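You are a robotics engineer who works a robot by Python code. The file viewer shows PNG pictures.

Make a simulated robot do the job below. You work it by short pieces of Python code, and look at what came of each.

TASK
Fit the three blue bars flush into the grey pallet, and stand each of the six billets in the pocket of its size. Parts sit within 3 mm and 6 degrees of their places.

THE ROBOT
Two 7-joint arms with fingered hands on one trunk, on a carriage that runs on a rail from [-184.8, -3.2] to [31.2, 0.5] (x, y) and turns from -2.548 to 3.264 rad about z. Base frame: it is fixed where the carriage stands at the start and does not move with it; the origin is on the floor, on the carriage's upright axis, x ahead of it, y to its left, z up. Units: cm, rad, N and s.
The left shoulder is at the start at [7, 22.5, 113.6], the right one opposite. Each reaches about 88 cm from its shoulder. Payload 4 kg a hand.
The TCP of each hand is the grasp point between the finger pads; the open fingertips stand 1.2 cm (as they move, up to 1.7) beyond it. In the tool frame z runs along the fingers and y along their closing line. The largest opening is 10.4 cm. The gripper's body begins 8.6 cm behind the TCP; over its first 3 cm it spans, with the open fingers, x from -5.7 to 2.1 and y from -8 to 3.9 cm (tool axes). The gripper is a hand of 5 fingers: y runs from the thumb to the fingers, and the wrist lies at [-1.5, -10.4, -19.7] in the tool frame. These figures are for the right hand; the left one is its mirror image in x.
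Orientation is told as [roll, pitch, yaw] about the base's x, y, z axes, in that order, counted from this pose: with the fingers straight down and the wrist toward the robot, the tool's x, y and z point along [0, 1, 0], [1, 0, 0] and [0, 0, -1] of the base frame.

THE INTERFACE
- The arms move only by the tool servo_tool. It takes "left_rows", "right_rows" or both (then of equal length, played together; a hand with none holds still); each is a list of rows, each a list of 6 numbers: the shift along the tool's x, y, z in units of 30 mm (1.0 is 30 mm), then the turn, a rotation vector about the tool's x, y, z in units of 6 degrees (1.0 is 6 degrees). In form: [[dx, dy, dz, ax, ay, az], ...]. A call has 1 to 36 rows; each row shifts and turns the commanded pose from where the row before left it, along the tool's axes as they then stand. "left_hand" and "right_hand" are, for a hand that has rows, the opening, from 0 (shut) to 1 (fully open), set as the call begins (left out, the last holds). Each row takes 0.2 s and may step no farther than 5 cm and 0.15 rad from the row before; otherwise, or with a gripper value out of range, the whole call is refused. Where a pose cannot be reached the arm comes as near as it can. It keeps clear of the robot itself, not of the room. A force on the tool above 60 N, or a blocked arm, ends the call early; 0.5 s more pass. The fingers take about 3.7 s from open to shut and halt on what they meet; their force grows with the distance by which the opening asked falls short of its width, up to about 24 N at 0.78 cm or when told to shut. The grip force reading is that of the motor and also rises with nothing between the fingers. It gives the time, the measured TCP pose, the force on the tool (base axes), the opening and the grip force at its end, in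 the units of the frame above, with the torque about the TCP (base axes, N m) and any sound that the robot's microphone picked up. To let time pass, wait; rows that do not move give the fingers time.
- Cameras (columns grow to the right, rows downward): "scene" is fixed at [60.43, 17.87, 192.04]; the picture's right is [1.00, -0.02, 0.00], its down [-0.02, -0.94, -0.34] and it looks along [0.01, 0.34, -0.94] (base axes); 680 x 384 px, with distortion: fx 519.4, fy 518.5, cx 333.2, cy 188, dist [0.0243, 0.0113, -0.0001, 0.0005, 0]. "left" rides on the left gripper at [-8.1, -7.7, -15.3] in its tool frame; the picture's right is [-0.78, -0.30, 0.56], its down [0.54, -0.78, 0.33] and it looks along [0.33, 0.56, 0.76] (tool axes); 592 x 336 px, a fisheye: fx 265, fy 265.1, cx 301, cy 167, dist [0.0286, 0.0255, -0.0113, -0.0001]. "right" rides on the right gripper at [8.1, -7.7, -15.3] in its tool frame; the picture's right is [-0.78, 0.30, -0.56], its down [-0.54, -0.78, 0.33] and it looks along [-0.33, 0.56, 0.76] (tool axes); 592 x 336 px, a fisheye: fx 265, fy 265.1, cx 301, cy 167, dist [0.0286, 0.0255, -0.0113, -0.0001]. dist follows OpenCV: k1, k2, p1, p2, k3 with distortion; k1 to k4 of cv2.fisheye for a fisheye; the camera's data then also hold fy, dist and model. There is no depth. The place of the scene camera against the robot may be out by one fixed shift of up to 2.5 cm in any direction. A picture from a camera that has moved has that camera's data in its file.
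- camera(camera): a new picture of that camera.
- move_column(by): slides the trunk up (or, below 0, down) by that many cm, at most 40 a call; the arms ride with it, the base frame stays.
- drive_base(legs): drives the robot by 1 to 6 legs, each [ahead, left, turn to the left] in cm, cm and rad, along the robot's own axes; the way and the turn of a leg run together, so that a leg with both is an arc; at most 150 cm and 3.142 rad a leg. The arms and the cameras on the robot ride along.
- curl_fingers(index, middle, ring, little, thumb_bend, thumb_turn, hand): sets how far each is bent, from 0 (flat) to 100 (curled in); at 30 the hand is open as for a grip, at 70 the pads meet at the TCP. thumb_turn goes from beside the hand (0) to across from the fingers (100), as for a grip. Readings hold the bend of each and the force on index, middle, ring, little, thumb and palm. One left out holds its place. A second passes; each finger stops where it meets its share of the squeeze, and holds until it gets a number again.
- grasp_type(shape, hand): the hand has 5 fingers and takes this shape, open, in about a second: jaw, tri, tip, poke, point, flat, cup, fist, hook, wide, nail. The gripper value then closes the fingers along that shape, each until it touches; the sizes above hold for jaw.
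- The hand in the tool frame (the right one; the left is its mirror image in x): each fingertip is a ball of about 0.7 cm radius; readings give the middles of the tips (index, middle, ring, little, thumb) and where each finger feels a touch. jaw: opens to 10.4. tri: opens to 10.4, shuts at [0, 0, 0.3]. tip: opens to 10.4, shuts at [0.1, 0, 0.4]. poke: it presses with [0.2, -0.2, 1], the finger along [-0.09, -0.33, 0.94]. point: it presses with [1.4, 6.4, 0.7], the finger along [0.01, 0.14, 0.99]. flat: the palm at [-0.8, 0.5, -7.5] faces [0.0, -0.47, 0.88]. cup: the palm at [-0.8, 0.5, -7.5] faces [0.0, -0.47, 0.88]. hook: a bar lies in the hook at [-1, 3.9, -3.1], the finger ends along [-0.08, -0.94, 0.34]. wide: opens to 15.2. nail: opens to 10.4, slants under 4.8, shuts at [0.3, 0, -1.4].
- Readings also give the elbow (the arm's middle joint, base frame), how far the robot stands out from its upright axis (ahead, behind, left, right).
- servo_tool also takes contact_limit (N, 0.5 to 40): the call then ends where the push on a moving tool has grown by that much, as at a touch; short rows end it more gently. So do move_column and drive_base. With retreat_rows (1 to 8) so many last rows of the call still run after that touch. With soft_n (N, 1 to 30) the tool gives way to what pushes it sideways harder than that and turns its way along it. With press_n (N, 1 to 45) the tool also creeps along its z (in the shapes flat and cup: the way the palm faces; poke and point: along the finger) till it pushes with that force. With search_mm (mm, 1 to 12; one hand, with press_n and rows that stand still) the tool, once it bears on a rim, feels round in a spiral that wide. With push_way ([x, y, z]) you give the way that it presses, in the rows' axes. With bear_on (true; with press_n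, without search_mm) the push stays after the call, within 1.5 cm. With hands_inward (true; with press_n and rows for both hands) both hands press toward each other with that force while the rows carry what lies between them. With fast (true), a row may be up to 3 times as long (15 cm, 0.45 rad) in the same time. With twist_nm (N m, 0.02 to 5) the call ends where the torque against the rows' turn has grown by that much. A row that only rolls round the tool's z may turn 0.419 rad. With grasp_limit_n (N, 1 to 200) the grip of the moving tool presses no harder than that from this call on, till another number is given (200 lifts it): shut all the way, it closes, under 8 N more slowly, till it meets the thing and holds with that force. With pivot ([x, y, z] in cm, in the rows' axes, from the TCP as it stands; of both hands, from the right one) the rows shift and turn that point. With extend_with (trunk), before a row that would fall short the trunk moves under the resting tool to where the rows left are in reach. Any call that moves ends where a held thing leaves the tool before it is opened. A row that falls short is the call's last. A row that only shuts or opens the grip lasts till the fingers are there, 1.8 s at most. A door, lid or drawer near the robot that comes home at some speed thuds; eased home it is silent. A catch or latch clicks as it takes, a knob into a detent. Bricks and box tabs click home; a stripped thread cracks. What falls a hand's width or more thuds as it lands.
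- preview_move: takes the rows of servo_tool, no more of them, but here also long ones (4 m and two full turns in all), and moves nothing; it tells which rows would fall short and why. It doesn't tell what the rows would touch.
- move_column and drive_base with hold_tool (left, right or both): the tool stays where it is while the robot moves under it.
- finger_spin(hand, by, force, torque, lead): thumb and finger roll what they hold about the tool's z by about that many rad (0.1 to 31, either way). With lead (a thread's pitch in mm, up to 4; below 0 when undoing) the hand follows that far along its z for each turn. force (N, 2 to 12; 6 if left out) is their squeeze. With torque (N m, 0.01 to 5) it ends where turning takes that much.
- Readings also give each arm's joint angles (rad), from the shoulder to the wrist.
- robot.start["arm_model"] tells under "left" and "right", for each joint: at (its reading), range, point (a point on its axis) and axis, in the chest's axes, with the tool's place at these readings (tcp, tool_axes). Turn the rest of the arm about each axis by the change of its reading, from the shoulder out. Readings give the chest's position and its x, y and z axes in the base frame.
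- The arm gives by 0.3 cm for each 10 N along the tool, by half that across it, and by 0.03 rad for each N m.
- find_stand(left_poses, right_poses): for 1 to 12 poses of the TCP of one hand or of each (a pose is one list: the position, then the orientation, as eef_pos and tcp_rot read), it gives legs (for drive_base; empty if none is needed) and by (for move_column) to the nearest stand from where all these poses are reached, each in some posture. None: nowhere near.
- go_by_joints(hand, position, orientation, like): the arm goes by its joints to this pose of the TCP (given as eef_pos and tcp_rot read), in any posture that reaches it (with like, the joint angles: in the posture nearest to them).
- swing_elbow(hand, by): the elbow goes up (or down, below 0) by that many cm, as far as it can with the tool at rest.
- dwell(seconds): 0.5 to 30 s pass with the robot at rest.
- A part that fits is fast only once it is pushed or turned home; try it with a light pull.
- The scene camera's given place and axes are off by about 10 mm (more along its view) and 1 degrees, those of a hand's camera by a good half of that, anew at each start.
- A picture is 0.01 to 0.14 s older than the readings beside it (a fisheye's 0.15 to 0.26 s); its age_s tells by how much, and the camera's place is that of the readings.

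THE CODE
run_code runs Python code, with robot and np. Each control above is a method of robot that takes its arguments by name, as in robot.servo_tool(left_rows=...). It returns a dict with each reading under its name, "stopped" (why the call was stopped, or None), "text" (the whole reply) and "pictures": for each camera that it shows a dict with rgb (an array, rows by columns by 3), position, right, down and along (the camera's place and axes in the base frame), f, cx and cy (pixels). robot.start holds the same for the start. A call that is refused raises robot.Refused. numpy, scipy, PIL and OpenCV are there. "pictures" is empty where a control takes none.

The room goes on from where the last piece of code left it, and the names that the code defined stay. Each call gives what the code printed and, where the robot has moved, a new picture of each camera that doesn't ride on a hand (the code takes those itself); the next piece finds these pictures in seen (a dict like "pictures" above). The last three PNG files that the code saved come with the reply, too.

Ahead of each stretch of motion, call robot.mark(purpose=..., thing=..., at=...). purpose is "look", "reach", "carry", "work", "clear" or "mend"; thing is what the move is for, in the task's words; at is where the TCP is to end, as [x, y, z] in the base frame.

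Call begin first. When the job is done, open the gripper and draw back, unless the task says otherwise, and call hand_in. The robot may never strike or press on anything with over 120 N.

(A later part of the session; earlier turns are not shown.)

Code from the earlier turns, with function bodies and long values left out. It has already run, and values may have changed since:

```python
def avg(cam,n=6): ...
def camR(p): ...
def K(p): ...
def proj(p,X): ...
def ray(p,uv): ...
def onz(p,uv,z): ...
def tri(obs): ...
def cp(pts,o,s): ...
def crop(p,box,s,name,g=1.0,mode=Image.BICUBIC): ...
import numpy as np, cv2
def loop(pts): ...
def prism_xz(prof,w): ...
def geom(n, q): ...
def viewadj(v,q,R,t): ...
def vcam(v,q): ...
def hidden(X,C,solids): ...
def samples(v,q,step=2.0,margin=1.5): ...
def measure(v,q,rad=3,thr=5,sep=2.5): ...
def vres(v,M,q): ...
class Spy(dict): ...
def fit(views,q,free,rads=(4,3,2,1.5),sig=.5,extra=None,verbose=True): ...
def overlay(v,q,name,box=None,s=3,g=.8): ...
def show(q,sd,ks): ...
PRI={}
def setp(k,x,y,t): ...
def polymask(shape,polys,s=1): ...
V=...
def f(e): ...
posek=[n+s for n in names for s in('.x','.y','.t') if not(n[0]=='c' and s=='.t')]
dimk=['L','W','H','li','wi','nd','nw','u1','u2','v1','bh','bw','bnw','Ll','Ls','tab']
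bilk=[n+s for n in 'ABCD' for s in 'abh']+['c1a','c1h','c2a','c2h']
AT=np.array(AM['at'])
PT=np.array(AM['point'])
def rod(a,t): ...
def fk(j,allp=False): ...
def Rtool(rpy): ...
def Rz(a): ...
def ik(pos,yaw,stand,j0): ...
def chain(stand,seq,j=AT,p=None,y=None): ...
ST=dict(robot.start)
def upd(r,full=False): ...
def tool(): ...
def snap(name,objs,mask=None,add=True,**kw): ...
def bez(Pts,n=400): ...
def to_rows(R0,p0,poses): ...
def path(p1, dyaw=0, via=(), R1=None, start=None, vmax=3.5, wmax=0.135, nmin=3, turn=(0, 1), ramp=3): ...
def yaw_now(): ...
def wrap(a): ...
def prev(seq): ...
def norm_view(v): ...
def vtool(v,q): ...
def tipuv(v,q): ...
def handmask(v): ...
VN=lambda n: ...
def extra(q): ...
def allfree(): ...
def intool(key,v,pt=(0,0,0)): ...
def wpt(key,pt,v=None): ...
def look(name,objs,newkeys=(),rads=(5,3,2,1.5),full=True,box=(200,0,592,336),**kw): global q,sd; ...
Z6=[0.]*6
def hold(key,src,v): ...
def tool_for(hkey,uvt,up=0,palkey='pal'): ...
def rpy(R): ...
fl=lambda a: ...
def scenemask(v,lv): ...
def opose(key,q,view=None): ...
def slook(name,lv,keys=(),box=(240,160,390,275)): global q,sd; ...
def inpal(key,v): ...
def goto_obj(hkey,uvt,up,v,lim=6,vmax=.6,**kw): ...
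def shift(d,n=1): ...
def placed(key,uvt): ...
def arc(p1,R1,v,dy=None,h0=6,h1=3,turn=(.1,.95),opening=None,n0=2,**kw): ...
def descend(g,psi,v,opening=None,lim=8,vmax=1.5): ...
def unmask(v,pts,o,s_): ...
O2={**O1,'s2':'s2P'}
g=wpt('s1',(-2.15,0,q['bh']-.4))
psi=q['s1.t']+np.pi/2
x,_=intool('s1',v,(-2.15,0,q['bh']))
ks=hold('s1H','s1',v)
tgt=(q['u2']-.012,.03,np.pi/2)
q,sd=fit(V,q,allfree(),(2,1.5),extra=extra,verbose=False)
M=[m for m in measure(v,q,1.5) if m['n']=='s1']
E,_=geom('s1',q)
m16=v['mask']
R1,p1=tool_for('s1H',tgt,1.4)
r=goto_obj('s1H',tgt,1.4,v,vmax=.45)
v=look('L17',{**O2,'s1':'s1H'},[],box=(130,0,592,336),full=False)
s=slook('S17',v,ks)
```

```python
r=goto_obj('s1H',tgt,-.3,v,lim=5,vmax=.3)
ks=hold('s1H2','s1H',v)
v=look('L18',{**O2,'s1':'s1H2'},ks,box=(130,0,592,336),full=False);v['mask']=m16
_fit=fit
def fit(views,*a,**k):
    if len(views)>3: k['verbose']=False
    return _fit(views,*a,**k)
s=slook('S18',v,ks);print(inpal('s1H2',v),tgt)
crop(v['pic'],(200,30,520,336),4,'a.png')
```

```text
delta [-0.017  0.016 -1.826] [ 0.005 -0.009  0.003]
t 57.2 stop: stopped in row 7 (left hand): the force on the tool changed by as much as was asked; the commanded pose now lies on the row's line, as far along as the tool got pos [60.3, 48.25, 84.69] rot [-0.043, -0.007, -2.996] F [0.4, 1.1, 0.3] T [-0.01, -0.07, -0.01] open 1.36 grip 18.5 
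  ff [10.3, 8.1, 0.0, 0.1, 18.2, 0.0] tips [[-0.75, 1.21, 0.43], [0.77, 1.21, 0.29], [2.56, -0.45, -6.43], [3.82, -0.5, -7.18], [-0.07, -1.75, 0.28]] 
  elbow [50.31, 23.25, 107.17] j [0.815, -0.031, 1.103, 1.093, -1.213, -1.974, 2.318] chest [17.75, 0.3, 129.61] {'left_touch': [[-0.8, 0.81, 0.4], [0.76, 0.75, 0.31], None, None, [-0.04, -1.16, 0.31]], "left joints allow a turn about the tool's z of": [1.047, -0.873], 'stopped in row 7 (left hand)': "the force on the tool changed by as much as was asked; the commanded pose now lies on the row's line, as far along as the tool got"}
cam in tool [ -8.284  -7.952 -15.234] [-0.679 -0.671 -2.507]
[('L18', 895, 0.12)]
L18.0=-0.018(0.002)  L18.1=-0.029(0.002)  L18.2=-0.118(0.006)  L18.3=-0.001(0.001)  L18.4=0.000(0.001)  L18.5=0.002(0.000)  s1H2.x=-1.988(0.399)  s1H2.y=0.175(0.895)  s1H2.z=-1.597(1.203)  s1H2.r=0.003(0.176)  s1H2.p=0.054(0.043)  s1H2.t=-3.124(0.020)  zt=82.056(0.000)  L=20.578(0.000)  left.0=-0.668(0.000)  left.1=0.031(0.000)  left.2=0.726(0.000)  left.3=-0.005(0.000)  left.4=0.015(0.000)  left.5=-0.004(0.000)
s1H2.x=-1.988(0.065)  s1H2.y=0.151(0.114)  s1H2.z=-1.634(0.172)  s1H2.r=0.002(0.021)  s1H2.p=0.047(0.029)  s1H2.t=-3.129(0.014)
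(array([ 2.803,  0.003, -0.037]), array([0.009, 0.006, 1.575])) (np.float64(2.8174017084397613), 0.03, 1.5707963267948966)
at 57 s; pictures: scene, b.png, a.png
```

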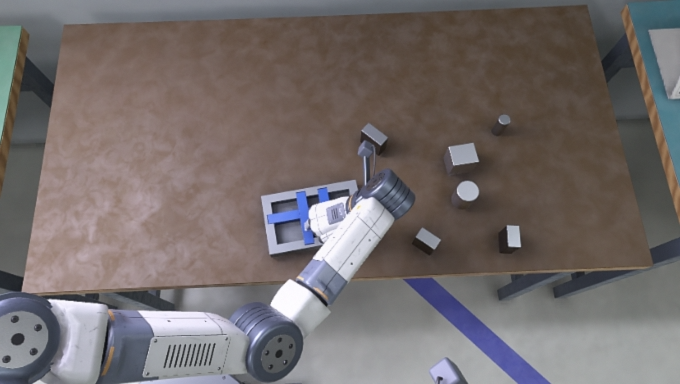

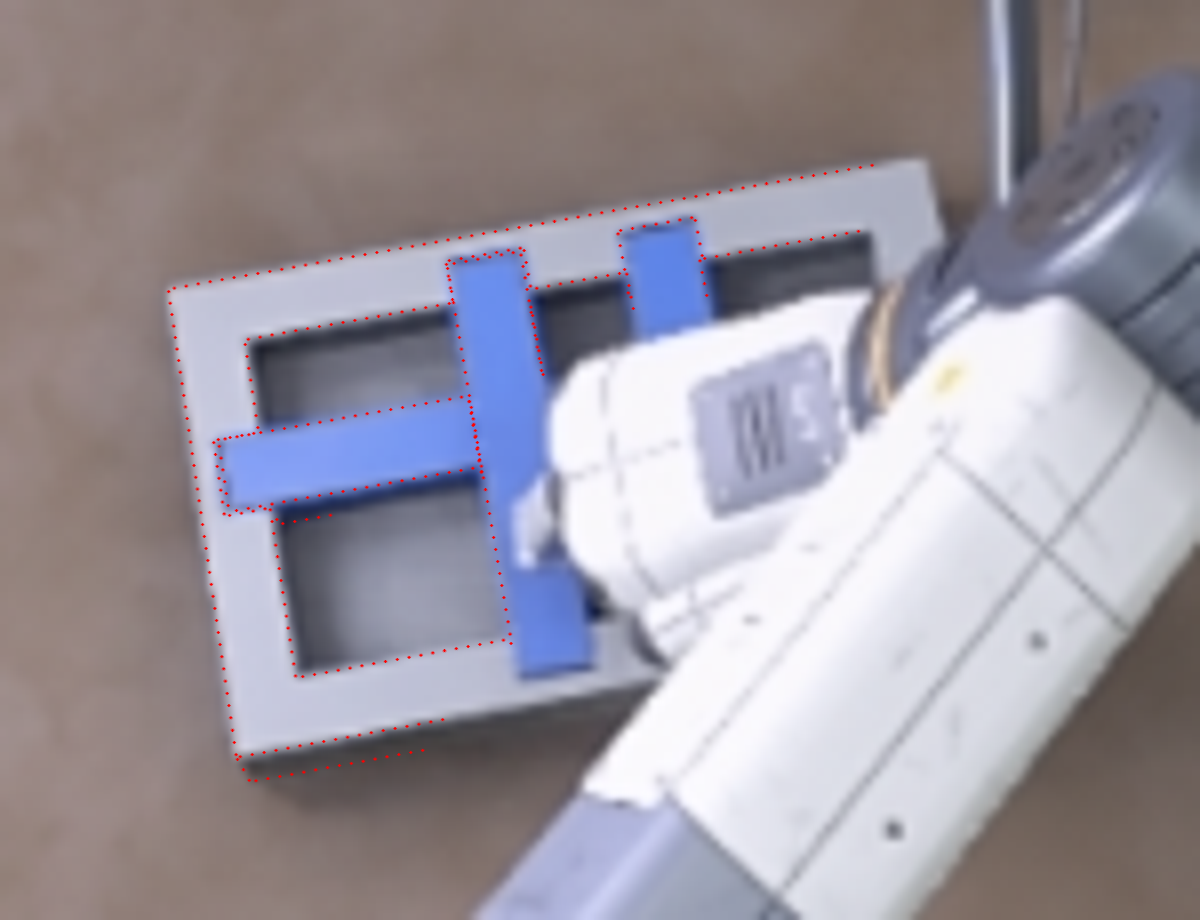

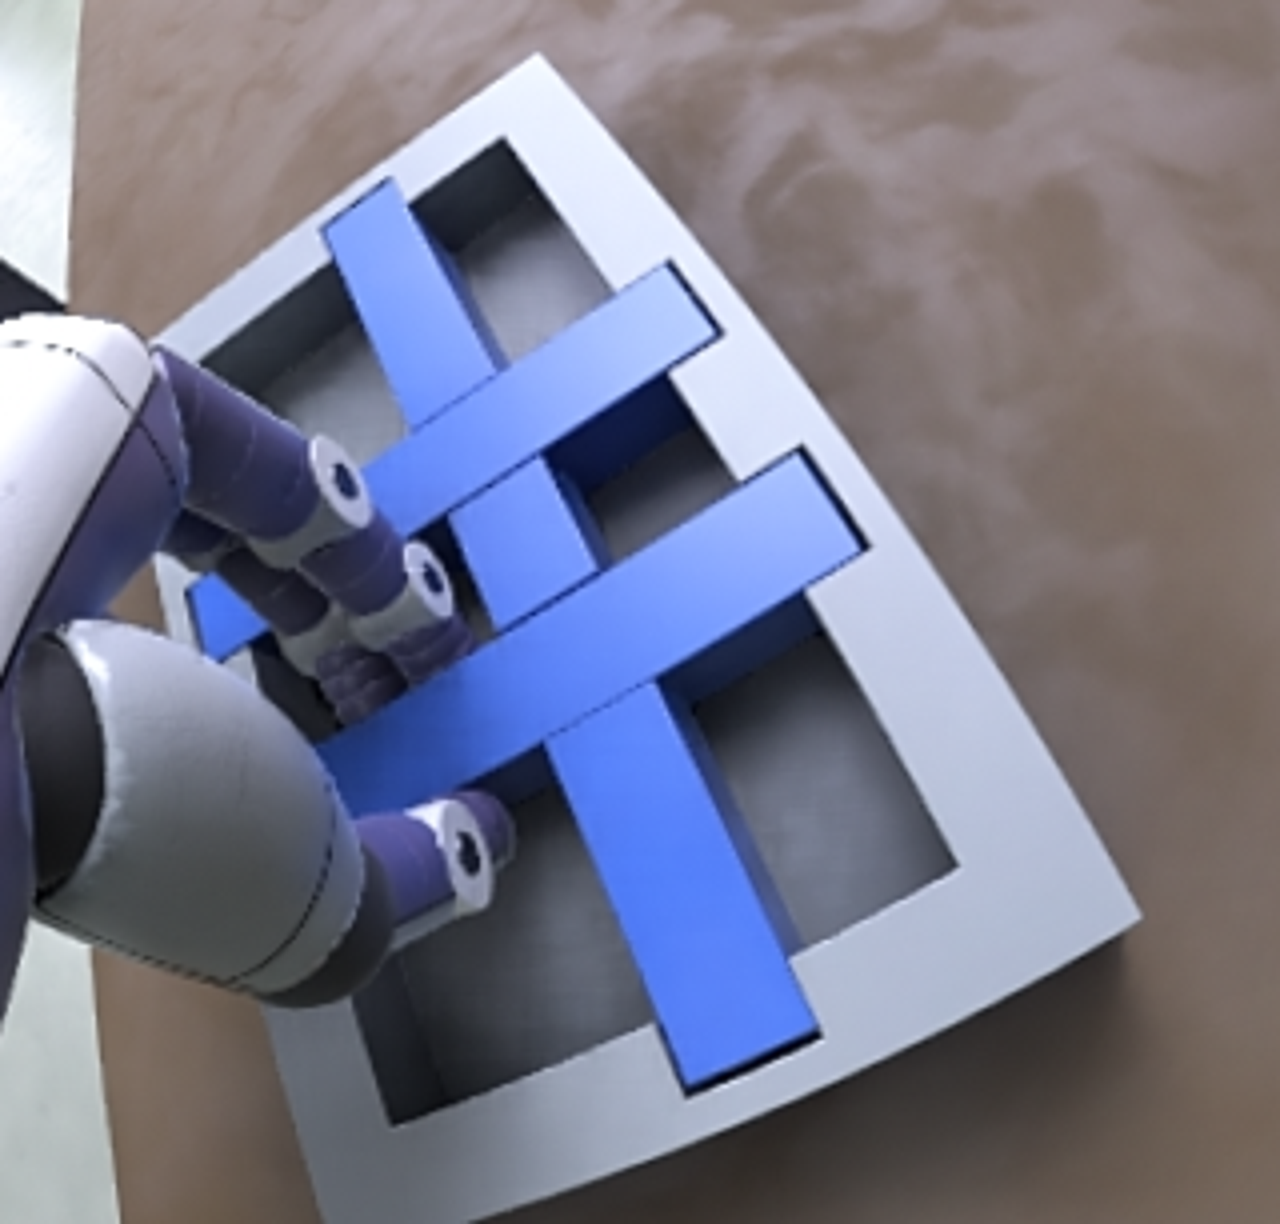

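```python
show(q,sd,bilk);show(q,sd,posek);show(q,sd,dimk)
# finger slant from the pictures
for n,pts,o in(('L1',[(581*1.5,275*1.5),(551*1.5,260*1.5),(665*1.5,574*1.5)],(0,0)),('L2',[(906,470),(841,406),(968,783)],(0,0)),('L8',[(527,494),(460,425),(573,762)],(130,0))):
    w=VN(n);p=vcam(w,q);R,t=vtool(w,q);c=(p['position']-t)@R;d=ray(p,cp(pts,o,3))@R
    print(n,[ (c+di*(x-c[0])/di[0]).round(2) for di,x in zip(d,(-1.65,-1.75,-.9))],w['st']['left_fingertips'][0],w['st']['left_fingertips'][4])
uL=(-q['li']/2+q['s2P.x']-.975)/2;uM=(q['s2P.x']+2.81)/2;uR=(q['li']/2+2.81+.975)/2;vF=(q['wi']/2+q['blP.y']+.975)/2;vN=(-q['wi']/2+q['blP.y']-.975)/2
PK=dict(A=(uL,vF),c1=(uM,vF),C=(uR,vF),B=(uL,vN),D=(uM,vN),c2=(uR,vN));print(PK)
pk=lambda n,z=88:np.r_[wpt('pal',(*PK[n],0))[:2],z];ob=lambda n,z=87:np.r_[q[n+'.x'],q[n+'.y'],z]
seq=[('C',ob('C'),53),('pC',pk('C',93),99),('pC',pk('C'),99),('D',ob('D'),-4),('pD',pk('D',96),9),('pD',pk('D'),9),('B',ob('B'),8),('pB',pk('B',96),9),('pB',pk('B'),9),('c2',ob('c2'),45),('pc2',pk('c2',96),54),('c1',ob('c1'),40),('pc1',pk('c1',96),60),('pc1',pk('c1'),60)]
j0=np.array([.3,0,1,1.7,-.3,-1.3,.8])
for st in[(31,-.45,129.6),(31,0,129.6),(31,-.45,120)]:
    print(st);chain(st,seq,j0,np.array([70,45,95.]),70)
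print(robot.find_stand(left_poses=[fl(p)+[0,0,float(np.radians(y))] for _,p,y in seq[-3:]])['text'])
print(robot.find_stand(left_poses=[fl(p)+[0,0,float(np.radians(y))] for _,p,y in seq[2:]])['text'])
```

```text
Aa=5.411(0.017)  Ab=2.517(0.014)  Ah=5.798(0.014)  Ba=5.500(0.016)  Bb=4.445(0.012)  Bh=5.780(0.018)  Ca=4.464(0.015)  Cb=2.465(0.011)  Ch=5.821(0.017)  Da=4.404(0.018)  Db=2.472(0.014)  Dh=5.920(0.035)  c1a=2.484(0.015)  c1h=5.720(0.030)  c2a=4.493(0.014)  c2h=5.767(0.019)
pal.x=57.472(0.027)  pal.y=49.913(0.027)  pal.t=0.157(0.002)  bl.x=28.669(0.036)  bl.y=63.328(0.039)  bl.t=2.549(0.002)  s1.x=41.807(0.027)  s1.y=60.438(0.026)  s1.t=-1.589(0.002)  s2.x=34.364(0.027)  s2.y=50.149(0.029)  s2.t=-0.262(0.002)  A.x=71.020(0.048)  A.y=67.219(0.048)  A.t=-0.741(0.004)  B.x=89.677(0.066)  B.y=61.903(0.071)  B.t=0.146(0.003)  C.x=80.553(0.053)  C.y=43.700(0.057)  C.t=-0.644(0.004)  D.x=97.611(0.076)  D.y=43.653(0.081)  D.t=1.494(0.005)  c1.x=99.422(0.084)  c1.y=69.832(0.088)  c2.x=89.647(0.064)  c2.y=53.607(0.069)
L=20.578(0.027)  W=12.932(0.017)  H=2.934(0.006)  li=16.981(0.023)  wi=9.356(0.013)  nd=1.201(0.003)  nw=2.105(0.005)  u1=-1.829(0.004)  u2=2.826(0.005)  v1=1.008(0.004)  bh=1.947(0.005)  bw=1.990(0.003)  bnw=2.096(0.006)  Ll=19.071(0.028)  Ls=11.422(0.016)  tab=1.099(0.006)
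L1 [array([-1.65,  5.24, -1.54]), array([-1.75,  4.61, -3.68]), array([-0.9 , -5.36, -1.79])] [-0.96, 5.75, 0.29] [-0.02, -6.02, 0.26]
L2 [array([-1.65,  3.75, -0.84]), array([-1.75,  4.36, -3.26]), array([-0.9 , -3.8 , -1.83])] [-0.9, 2.83, 0.4] [0.12, -2.9, 0.32]
L8 [array([-1.65,  3.05, -0.75]), array([-1.75,  3.85, -3.15]), array([-0.9 , -3.36, -1.72])] [-0.86, 2.07, 0.42] [-0.11, -2.31, 0.36]
{'A': (np.float64(-5.6570629920420785), np.float64(3.350366725530339)), 'c1': (np.float64(0.4806017340599439), np.float64(3.350366725530339)), 'C': (np.float64(6.137664726102023), np.float64(3.350366725530339)), 'B': (np.float64(-5.6570629920420785), np.float64(-2.3026943001538998)), 'D': (np.float64(0.4806017340599439), np.float64(-2.3026943001538998)), 'c2': (np.float64(6.137664726102023), np.float64(-2.3026943001538998))}
(31, -0.45, 129.6)
C        53 err 0.00 [-0.13  0.08  0.96  1.99 -0.12 -1.39  0.45] elbow [46. 23. 96.]
pC       99 err 0.00 [-0.07  0.05  1.42  2.15 -0.36 -1.7   0.64] elbow [47. 21. 96.]
pC       99 err 0.00 [-0.06 -0.03  1.42  2.06 -0.37 -1.53  0.69] elbow [46. 19. 96.]
D        -4 err 0.00 [ 0.01  0.6   0.76  1.34  0.67 -1.17 -0.41] elbow [ 57.  35. 102.]
pD        9 err 0.00 [-0.7  -0.09  1.59  2.22  1.13 -1.45 -0.53] elbow [ 27.  26. 104.]
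pD        9 err 0.00 [-0.6  -0.17  1.5   2.08  1.03 -1.32 -0.72] elbow [ 28.  22. 102.]
B         8 err 0.00 [-0.13  0.73  1.12  1.05  0.79 -1.13 -0.64] elbow [ 55.  40. 106.]
pB        9 err 0.00 [-0.68 -0.23  1.74  2.24  1.23 -1.52 -0.7 ] elbow [ 25.  21. 104.]
pB        9 err 0.00 [-0.55 -0.29  1.68  2.09  1.11 -1.41 -0.9 ] elbow [ 28.  18. 101.]
c2       45 err 0.00 [ 0.11  0.36  1.1   1.52 -0.01 -1.25  0.12] elbow [57. 28. 99.]
pc2      54 err 0.00 [-0.36 -0.04  1.44  2.37  0.3  -1.6   0.19] elbow [37. 23. 98.]
c1       40 err 1.31 [ 0.58  1.08  0.69  0.12  0.33 -0.62 -0.17] elbow [ 69.  41. 118.]
pc1      60 err 0.01 [-0.49 -0.07  1.61  2.29  0.45 -1.52  0.2 ] elbow [ 33.  24. 100.]
pc1      60 err 0.00 [-0.42 -0.18  1.53  2.14  0.36 -1.27  0.13] elbow [33. 20. 99.]
(31, 0, 129.6)
C        53 err 0.00 [ 0.14  0.07  0.34  1.81 -0.32 -1.41  0.54] elbow [44. 26. 96.]
pC       99 err 0.00 [ 0.11  0.02  0.72  2.09 -0.6  -1.75  0.76] elbow [43. 24. 96.]
pC       99 err 0.00 [ 0.05 -0.02  0.72  2.   -0.58 -1.62  0.86] elbow [41. 23. 96.]
D        -4 err 0.00 [ 0.58  0.43  0.06  1.06  0.54 -1.08 -0.37] elbow [ 56.  37. 105.]
pD        9 err 0.00 [-0.63  0.34  0.92  2.33  0.89 -1.37 -0.18] elbow [ 20.  35. 103.]
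pD        9 err 0.00 [-0.6   0.21  0.81  2.17  0.79 -1.21 -0.35] elbow [ 21.  31. 102.]
B         8 err 0.00 [ 0.5   0.65  0.27  0.91  0.69 -1.04 -0.5 ] elbow [ 53.  43. 107.]
pB        9 err 0.00 [-0.71  0.16  1.08  2.4   1.   -1.39 -0.36] elbow [ 17.  30. 104.]
pB        9 err 0.00 [-0.67  0.04  0.95  2.24  0.89 -1.23 -0.54] elbow [ 18.  25. 102.]
c2       45 err 0.00 [ 0.41  0.31  0.36  1.32 -0.1  -1.21  0.38] elbow [ 53.  34. 101.]
pc2      54 err 0.00 [-0.23  0.22  0.63  2.35  0.05 -1.68  0.47] elbow [32. 31. 97.]
c1       40 err 3.96 [ 1.07  0.62  0.06  0.12  0.18 -0.59  0.09] elbow [ 63.  42. 118.]
pc1      60 err 0.00 [-0.47  0.3   0.82  2.36  0.24 -1.6   0.59] elbow [ 25.  34. 100.]
pc1      60 err 0.00 [-0.5   0.19  0.72  2.2   0.12 -1.33  0.59] elbow [ 23.  30. 100.]
(31, -0.45, 120)
C        53 err 0.00 [ 0.07  0.13  1.06  2.16 -0.18 -1.69  0.23] elbow [53. 21. 87.]
pC       99 err 0.00 [ 0.52  0.23  1.6   2.28 -0.76 -1.69 -0.01] elbow [66. 19. 92.]
pC       99 err 0.00 [ 0.58  0.14  1.71  2.22 -0.72 -1.49  0.  ] elbow [66. 15. 92.]
D        -4 err 0.00 [ 0.78  0.31  1.34  1.51 -0.14 -1.62 -1.07] elbow [73. 18. 98.]
pD        9 err 0.00 [ 1.83  0.92  1.61  2.32 -1.21 -1.86 -2.64] elbow [ 76.  35. 125.]
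pD        9 err 0.00 [ 2.03  1.06  1.77  2.25 -1.12 -1.57 -2.82] elbow [ 73.  39. 126.]
B         8 err 0.00 [ 1.78  0.91  2.07  1.23 -1.2  -1.04 -1.82] elbow [ 77.  34. 123.]
pB        9 err 0.00 [ 2.22  1.09  1.3   2.33 -1.39 -1.77 -2.88] elbow [ 70.  40. 129.]
pB        9 err 0.00 [ 2.17  1.23  1.59  2.26 -1.22 -1.64 -2.98] elbow [ 68.  43. 125.]
c2       45 err 0.00 [ 1.95  0.58  2.16  1.68 -0.87 -0.51 -1.64] elbow [ 79.  24. 129.]
pc2      54 err 0.00 [ 1.94  0.53  1.72  2.47 -0.82 -1.23 -1.88] elbow [ 79.  23. 130.]
c1       40 err 0.01 [ 1.18  0.99  1.91  0.5  -1.16 -0.8  -0.54] elbow [ 74.  37. 113.]
pc1      60 err 0.00 [ 1.61  0.76  1.73  2.4  -0.81 -1.51 -1.74] elbow [ 79.  30. 121.]
pc1      60 err 0.00 [ 1.73  0.88  1.98  2.32 -0.6  -1.31 -1.99] elbow [ 77.  33. 122.]
legs: None
by: None
legs: None
by: None
at 57 s; pictures: scene
```

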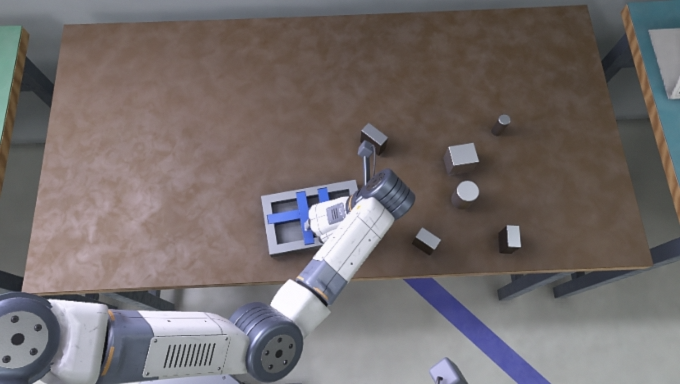

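```python
def fs(L): return robot.find_stand(left_poses=[fl(p)+[0,0,float(np.radians(y))] for p,y in L])['text'].replace('\n',' ')
for y in(20,37,54): print(y,fs([(ob('c1'),y)]))
print('B',fs([(ob('B'),8)]),fs([(ob('B'),8),(pk('B'),9)]))
print('D',fs([(ob('D'),86)]),fs([(ob('D'),86),(pk('D'),99)]))
print('all',fs([(ob('B'),8),(pk('B'),9),(ob('D'),86),(pk('D'),99),(ob('C'),53),(pk('C'),99),(ob('c2'),9),(pk('c2'),9)]))
print(np.linalg.norm(PT[3]-PT[1]),np.linalg.norm(PT[5]-PT[3]))
for e in(.035,.2,.4,.6,.8):
    j=AT.copy();j[3]=e;pp=fk(j,True)[2];print(e,np.linalg.norm(pp[5]-pp[1]))
```

```text
20 legs: None by: None
37 legs: None by: None
54 legs: None by: None
B legs: [[13.47, 0.19, 0.0], [0.0, 0.0, -0.262]] by: -20.0 legs: [[13.47, 0.19, 0.0], [0.0, 0.0, -0.262]] by: -20.0
D legs: [[13.47, 0.19, 0.0], [0.0, 0.0, -0.262]] by: -20.0 legs: [[12.89, 0.18, 0.0], [0.0, 0.0, -0.524]] by: -10.0
all legs: [[13.47, 0.19, 0.0], [0.0, 0.0, -0.262]] by: -10.0
34.056671886724345 32.063656996668364
0.035 66.05906768893985
0.2 66.06898083635555
0.4 65.47923619526392
0.6 64.2358643928518
0.8 62.351325740053795
at 57 s; pictures: scene
```

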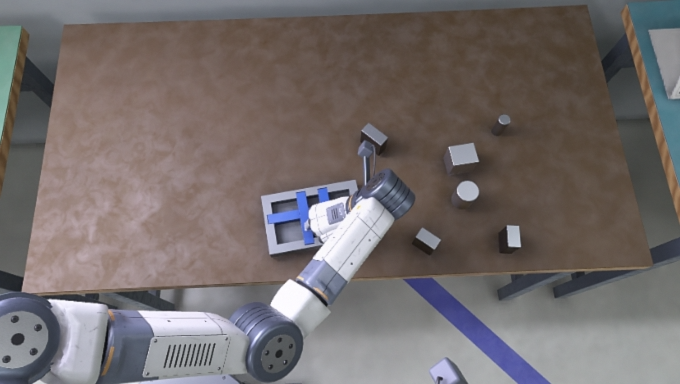

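```python
robot.mark(purpose='clear',thing='second short blue bar',at=fl(tool()[1]+[0,0,4]))
upd(robot.servo_tool(left_rows=[Z6,Z6,[0,-.025,0,0,0,0],[0,-.025,-.03,0,0,0]],left_hand=.23))
assert max(ST['left_finger forces'])<1 and ST['left_opening']>2.1
ks=placed('s1P',tgt);O3={**O2,'s1':'s1P'}
for n in 'ABCD': PRI[n+'h']=(5.8,.02)
PRI['c1h']=PRI['c2h']=(5.8,.02)
GD=1.4
g=wpt('A',(0,0,5.8-GD));psi=q['A.t']+np.pi/2
robot.mark(purpose='reach',thing='long flat billet',at=fl(g))
arc(g+[0,0,4.8],Rtool([0,0,psi]),None,h0=6.5,h1=2,n0=3,turn=(.12,.97))
v=look('L19',O3,ks,rads=(4,3,2,1.5),box=(130,0,592,336));s=slook('S19',v,ks);print(intool('A',v,(0,0,5.8)))
```

```text
t 58.9 stop: None pos [60.68, 48.33, 84.57] rot [-0.042, -0.009, -2.994] F [5.3, 0.3, 0.6] T [-0.01, 0.05, 0.02] open 2.37 grip 0.1 
  ff [0.1, 7.3, 0.0, 0.1, 0.0, 0.0] tips [[-0.66, 1.81, 0.35], [0.69, 1.63, 0.21], [2.56, -0.45, -6.43], [3.82, -0.5, -7.18], [-0.02, -2.08, 0.22]] 
  elbow [50.23, 23.8, 107.08] j [0.82, -0.026, 1.101, 1.079, -1.213, -1.974, 2.327] chest [17.83, 0.31, 129.61] {'left_touch': [None, [0.67, 3.8, -0.28], None, None, None], "left joints allow a turn about the tool's z of": [1.047, -0.873]}
Traceback (most recent call last):
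  File "code32", line 4, in <module>
    assert max(ST['left_finger forces'])<1 and ST['left_opening']>2.1
           ^^^^^^^^^^^^^^^^^^^^^^^^^^^^^^^^^^^^^^^^^^^^^^^^^^^^^^^^^^
AssertionError
at 59 s; pictures: scene
```

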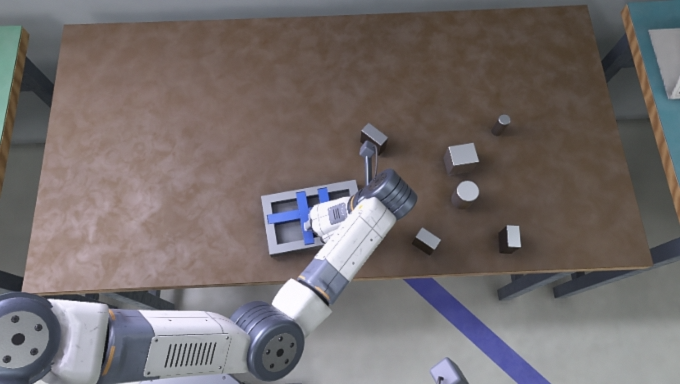

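```python
ks=placed('s1P',tgt);O3={**O2,'s1':'s1P'}
v=look('L19',O3,[],rads=(4,3,2,1.5),box=(130,0,592,336),full=False)
for w in(VN('L18'),v):
    print('s1 faces',intool('s1P',w,(-2.8,.975,1.95))[0],intool('s1P',w,(-2,-.975,1.95))[0],'s2 face',intool('s2P',w,(-2.8,-.975,1.95))[0])
crop(v['pic'],(220,100,420,300),6,'b.png',.7)
```

```text
cam in tool [ -8.276  -7.816 -15.377] [-0.674 -0.673 -2.504]
[('L19', 877, 0.14)]
L19.0=-0.044(0.002)  L19.1=-0.177(0.002)  L19.2=-0.065(0.007)  L19.3=0.000(0.001)  L19.4=-0.002(0.001)  L19.5=0.001(0.000)  zt=82.061(0.000)  L=20.578(0.000)  left.0=-0.666(0.000)  left.1=0.031(0.000)  left.2=0.730(0.000)  left.3=-0.005(0.000)  left.4=0.015(0.000)  left.5=-0.004(0.000)
s1 faces [ 0.712  0.798 -0.457] [-0.106 -1.144 -0.438] s2 face [ 0.702  3.537 -0.462]
s1 faces [ 0.615  1.045 -0.46 ] [-0.204 -0.896 -0.44 ] s2 face [ 0.608  3.785 -0.464]
at 59 s; pictures: a.png, b.png
```

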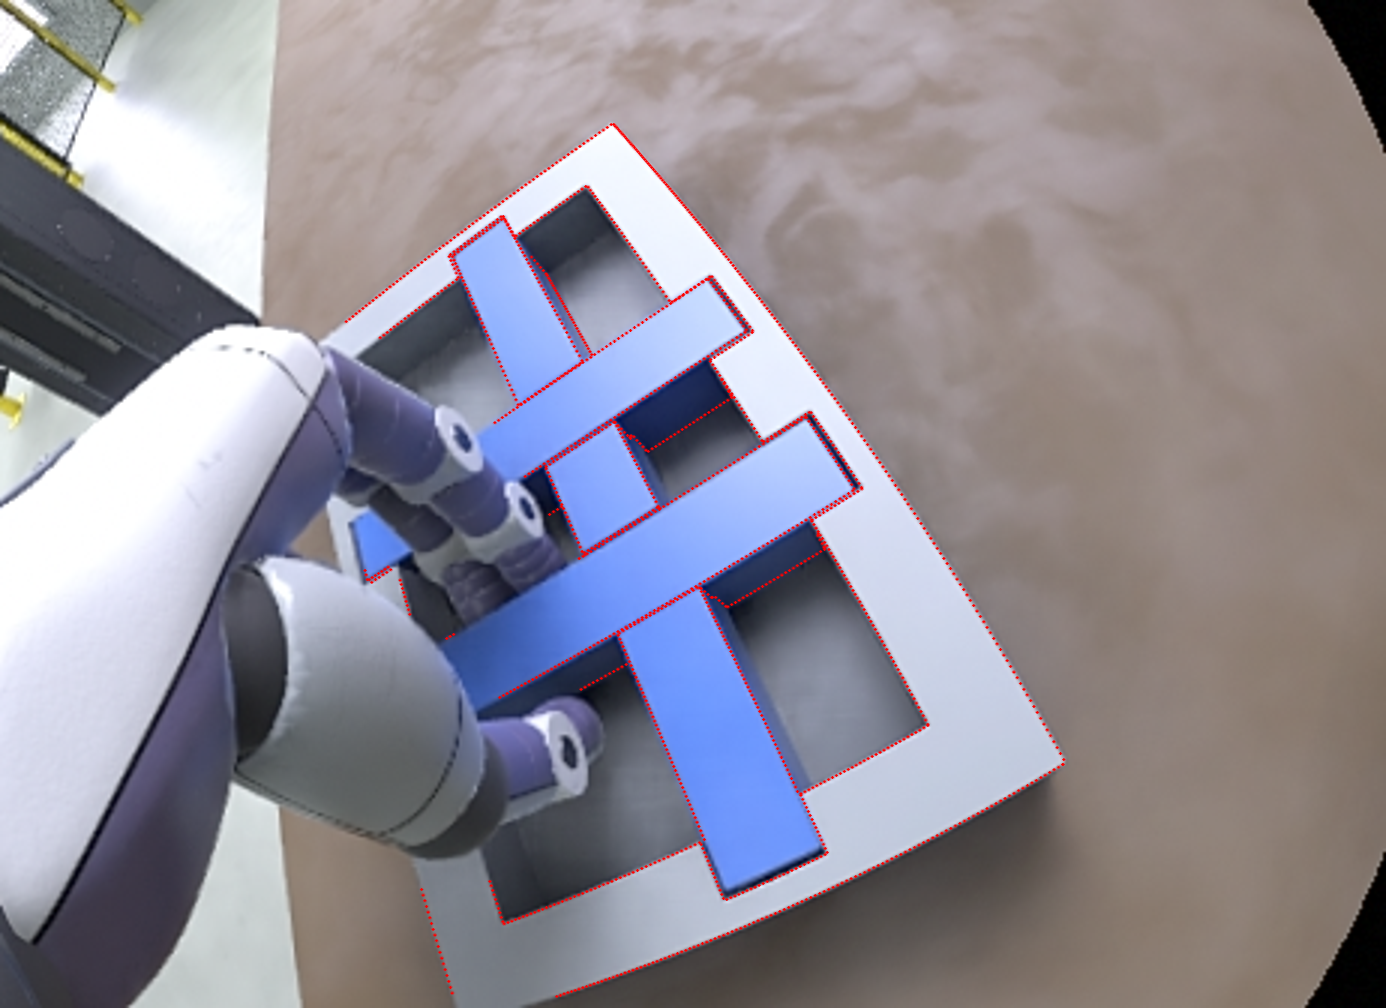

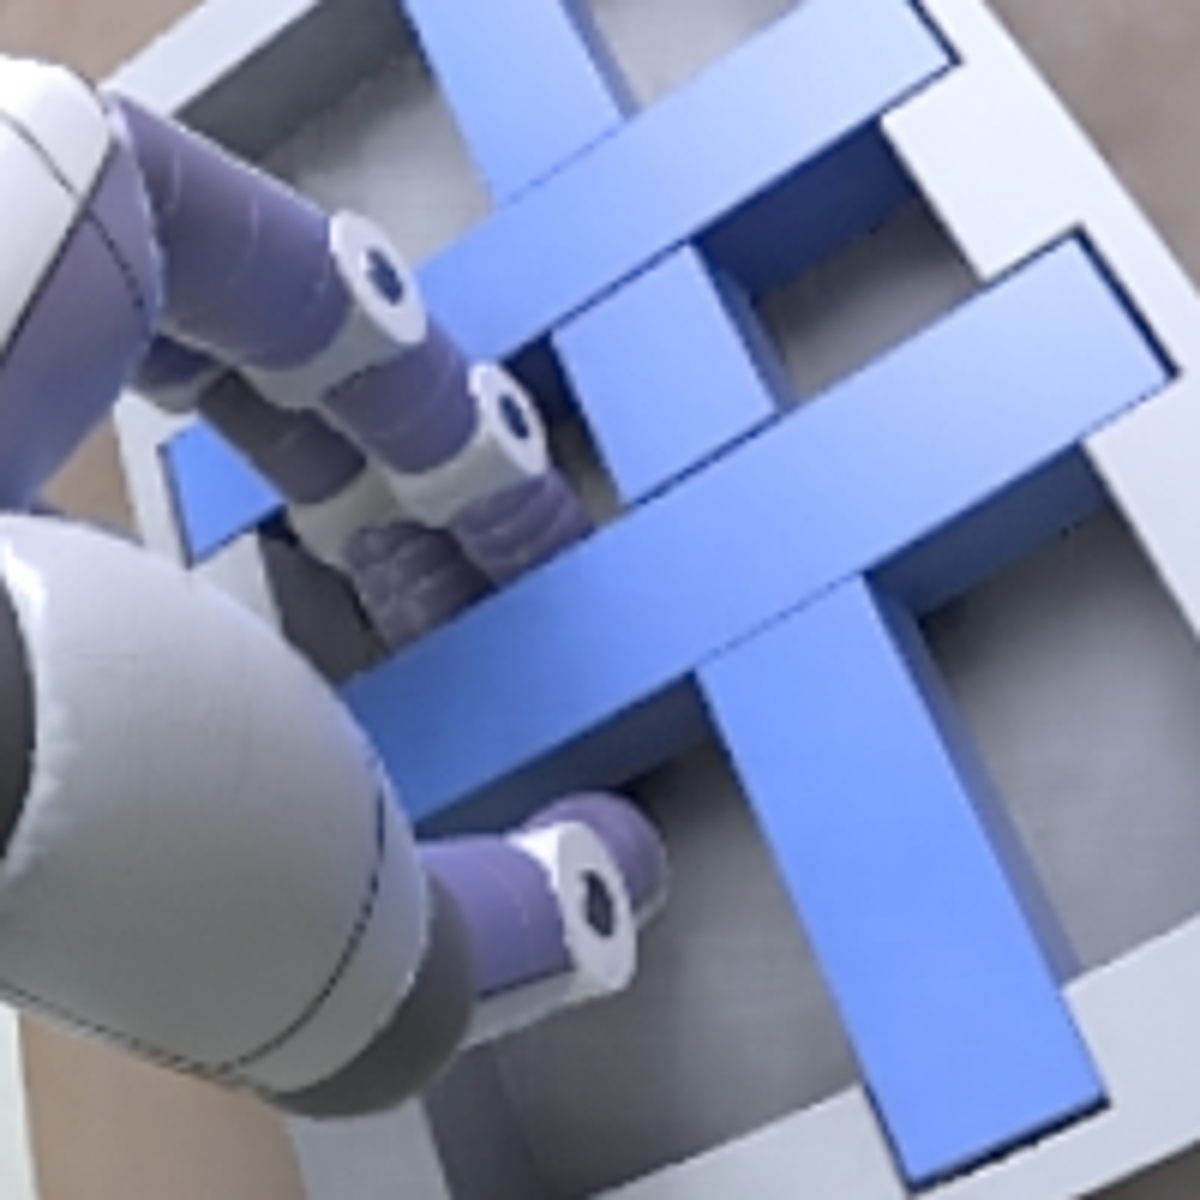

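```python
rows=[Z6]+[shift([0,0,d])[0] for d in(.12,.2,.3,.5,.7,.9)]
upd(robot.servo_tool(left_rows=rows,left_hand=.198))
for n in 'ABCD': PRI[n+'h']=(5.8,.02)
PRI['c1h']=PRI['c2h']=(5.8,.02)
ks2=placed('s2Q',(q['s2P.x'],q['s2P.y'],np.pi/2));O3={**O3,'s2':'s2Q'}
v=look('L20',O3,ks+ks2,rads=(4,3,2,1.5),box=(130,0,592,336));s=slook('S20',v,ks+ks2)
crop(v['pic'],(200,30,520,336),4,'a.png')
```

```text
t 60.9 stop: None pos [60.66, 48.5, 87.21] rot [-0.041, -0.008, -2.996] F [-0.6, 0.4, 0.4] T [0.03, 0.02, -0.03] open 2.04 grip 0.1 
  ff [0.1, 0.1, 0.0, 0.0, 0.0, 0.0] tips [[-0.88, 1.82, 0.42], [0.96, 1.79, 0.4], [2.54, -0.74, -5.52], [3.61, -0.8, -6.09], [-0.01, -1.87, 0.39]] 
  elbow [50.67, 23.26, 107.82] j [0.848, -0.047, 1.103, 1.147, -1.269, -2.007, 2.265] chest [17.71, 0.29, 129.73] {"left joints allow a turn about the tool's z of": [1.047, -0.873]}
cam in tool [ -8.094  -7.669 -15.343] [-0.676 -0.671 -2.507]
[('L20', 877, 0.14)]
L20.0=-0.070(0.032)  L20.1=-0.092(0.032)  L20.2=0.004(0.022)  L20.3=-0.004(0.002)  L20.4=-0.000(0.001)  L20.5=0.002(0.001)  s1P.x=2.879(0.030)  s1P.y=0.040(0.028)  s1P.z=0.007(0.062)  s1P.r=-0.009(0.005)  s1P.p=0.010(0.019)  s1P.t=1.575(0.009)  s2Q.x=-1.763(0.076)  s2Q.y=0.006(0.039)  s2Q.z=0.168(0.087)  s2Q.r=-0.008(0.014)  s2Q.p=0.056(0.029)  s2Q.t=1.601(0.020)  zt=82.053(0.065)  L=20.587(0.023)  left.0=-0.664(0.035)  left.1=0.031(0.031)  left.2=0.742(0.055)  left.3=-0.005(0.001)  left.4=0.015(0.001)  left.5=-0.004(0.001)
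s1P.x=2.882(0.040)  s1P.y=0.009(0.038)  s1P.z=0.008(0.072)  s1P.r=-0.012(0.008)  s1P.p=0.010(0.022)  s1P.t=1.575(0.010)  s2Q.x=-1.843(0.038)  s2Q.y=0.031(0.026)  s2Q.z=0.035(0.046)  s2Q.r=-0.009(0.011)  s2Q.p=0.021(0.014)  s2Q.t=1.580(0.008)
at 61 s; pictures: scene, b.png, a.png
```

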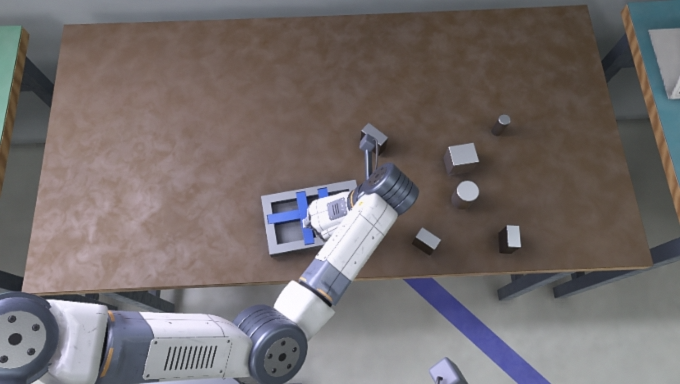

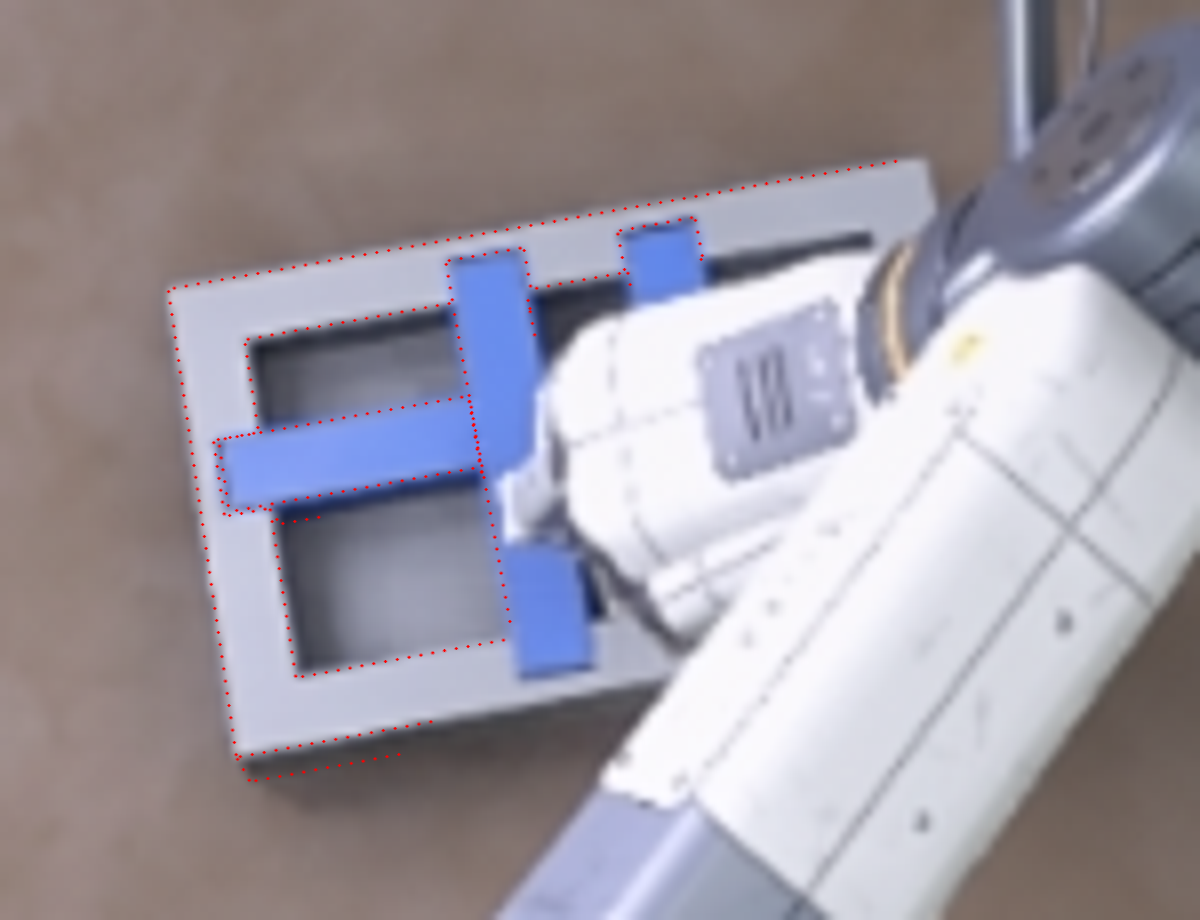

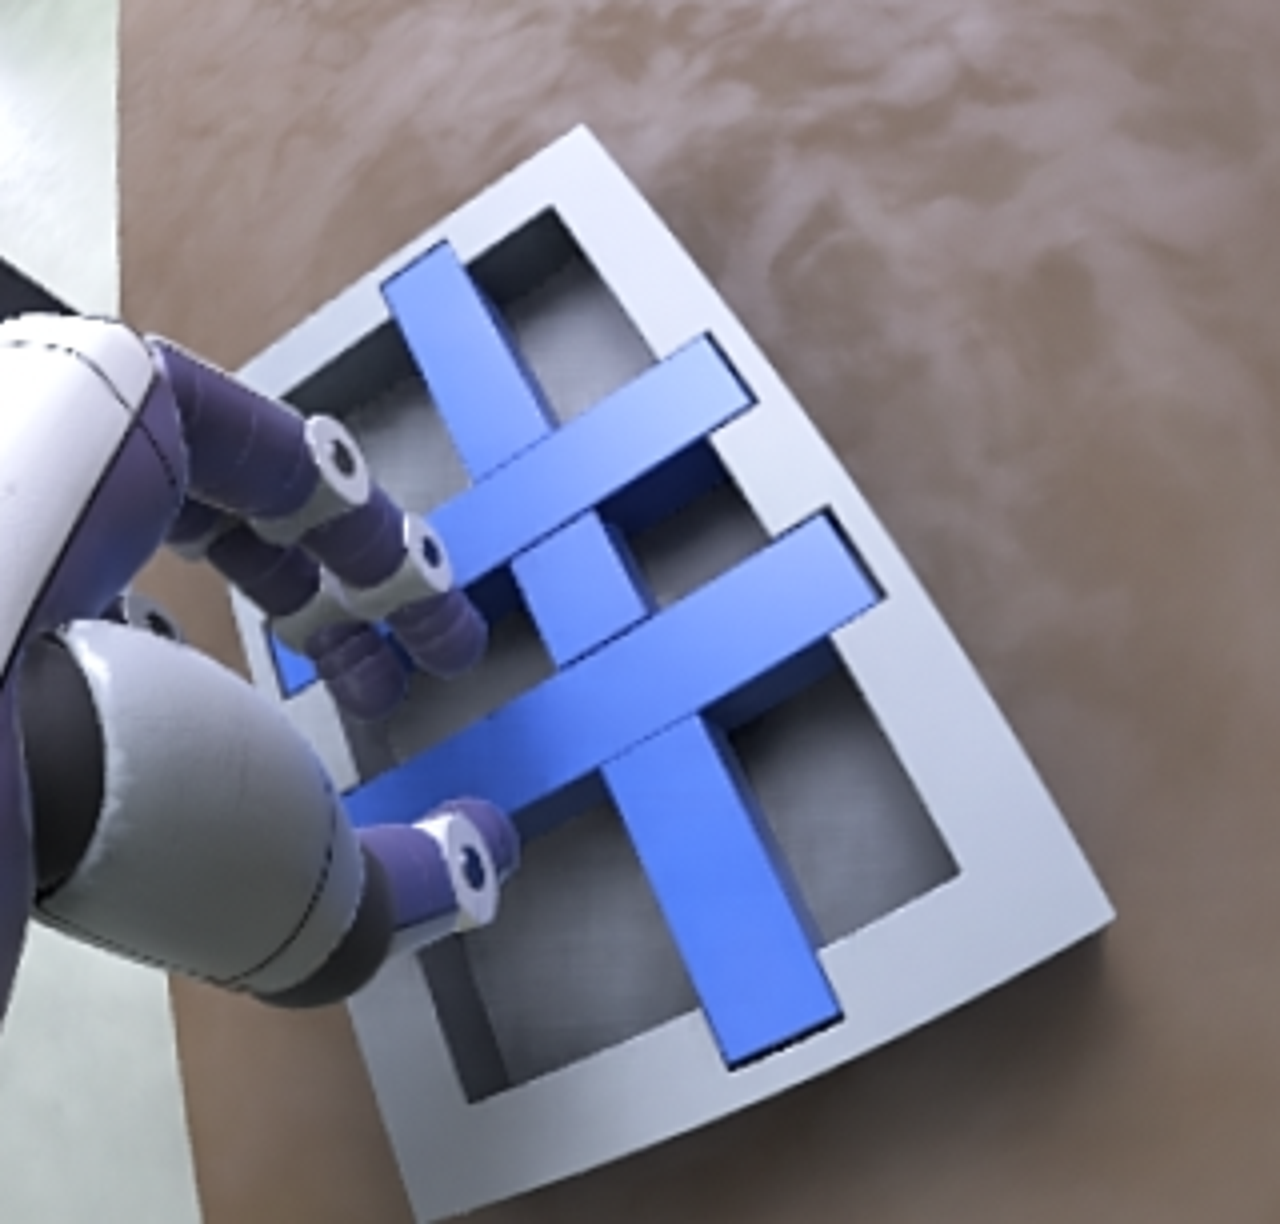

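```python
GD=1.4
g=wpt('A',(0,0,5.8-GD));psi=q['A.t']+np.pi/2
robot.mark(purpose='reach',thing='long flat billet',at=fl(g))
arc(g+[0,0,4.6],Rtool([0,0,psi]),v,h0=4,h1=2.5,n0=1,turn=(0,.97),opening=.39)
v=look('L21',O3,[],rads=(4,3,2,1.5),box=(130,0,592,336));s=slook('S21',v,ks+ks2);print(intool('A',v,(0,0,5.8)))
```

```text
21 [71.03  67.255 91.051] -2.46 every row is in reach
t 65.4 stop: None pos [71.18, 67.14, 91.17] rot [0.009, 0.001, 0.826] F [0.2, 0.0, -0.1] T [0.01, -0.01, 0.02] open 3.85 grip 0.0 
  ff [0.0, 0.1, 0.0, 0.0, 0.0, 0.0] tips [[-0.92, 2.8, 0.39], [0.89, 2.7, 0.39], [2.54, -0.74, -5.52], [3.61, -0.8, -6.09], [0.09, -2.75, 0.29]] 
  elbow [40.61, 38.63, 103.81] j [0.492, 0.456, 0.637, 1.196, -0.017, -1.211, 0.072] chest [17.7, 0.32, 129.6] {"left joints allow a turn about the tool's z of": [1.222, -1.396]}
cam in tool [ -8.071  -7.532 -15.236] [-0.672 -0.669 -2.507]
[('L21', 429, 0.23)]
L21.0=-0.137(0.042)  L21.1=-0.150(0.047)  L21.2=-0.010(0.030)  L21.3=-0.000(0.001)  L21.4=-0.001(0.001)  L21.5=0.000(0.001)  zt=82.051(0.064)  L=20.602(0.021)  left.0=-0.664(0.035)  left.1=0.033(0.030)  left.2=0.717(0.054)  left.3=-0.006(0.001)  left.4=0.015(0.001)  left.5=-0.005(0.001)
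s1P.x=2.874(0.022)  s1P.y=0.011(0.032)  s1P.z=-0.010(0.033)  s1P.r=-0.011(0.007)  s1P.p=0.006(0.011)  s1P.t=1.573(0.005)  s2Q.x=-1.860(0.024)  s2Q.y=0.044(0.025)  s2Q.z=0.016(0.030)  s2Q.r=-0.008(0.010)  s2Q.p=0.013(0.010)  s2Q.t=1.575(0.005)
(array([0.164, 0.168, 3.268]), array([[-1.   ,  0.006,  0.008],
       [ 0.006,  1.   , -0.002],
       [-0.008, -0.002, -1.   ]]))
at 65 s; pictures: scene, a.png, b.png
```

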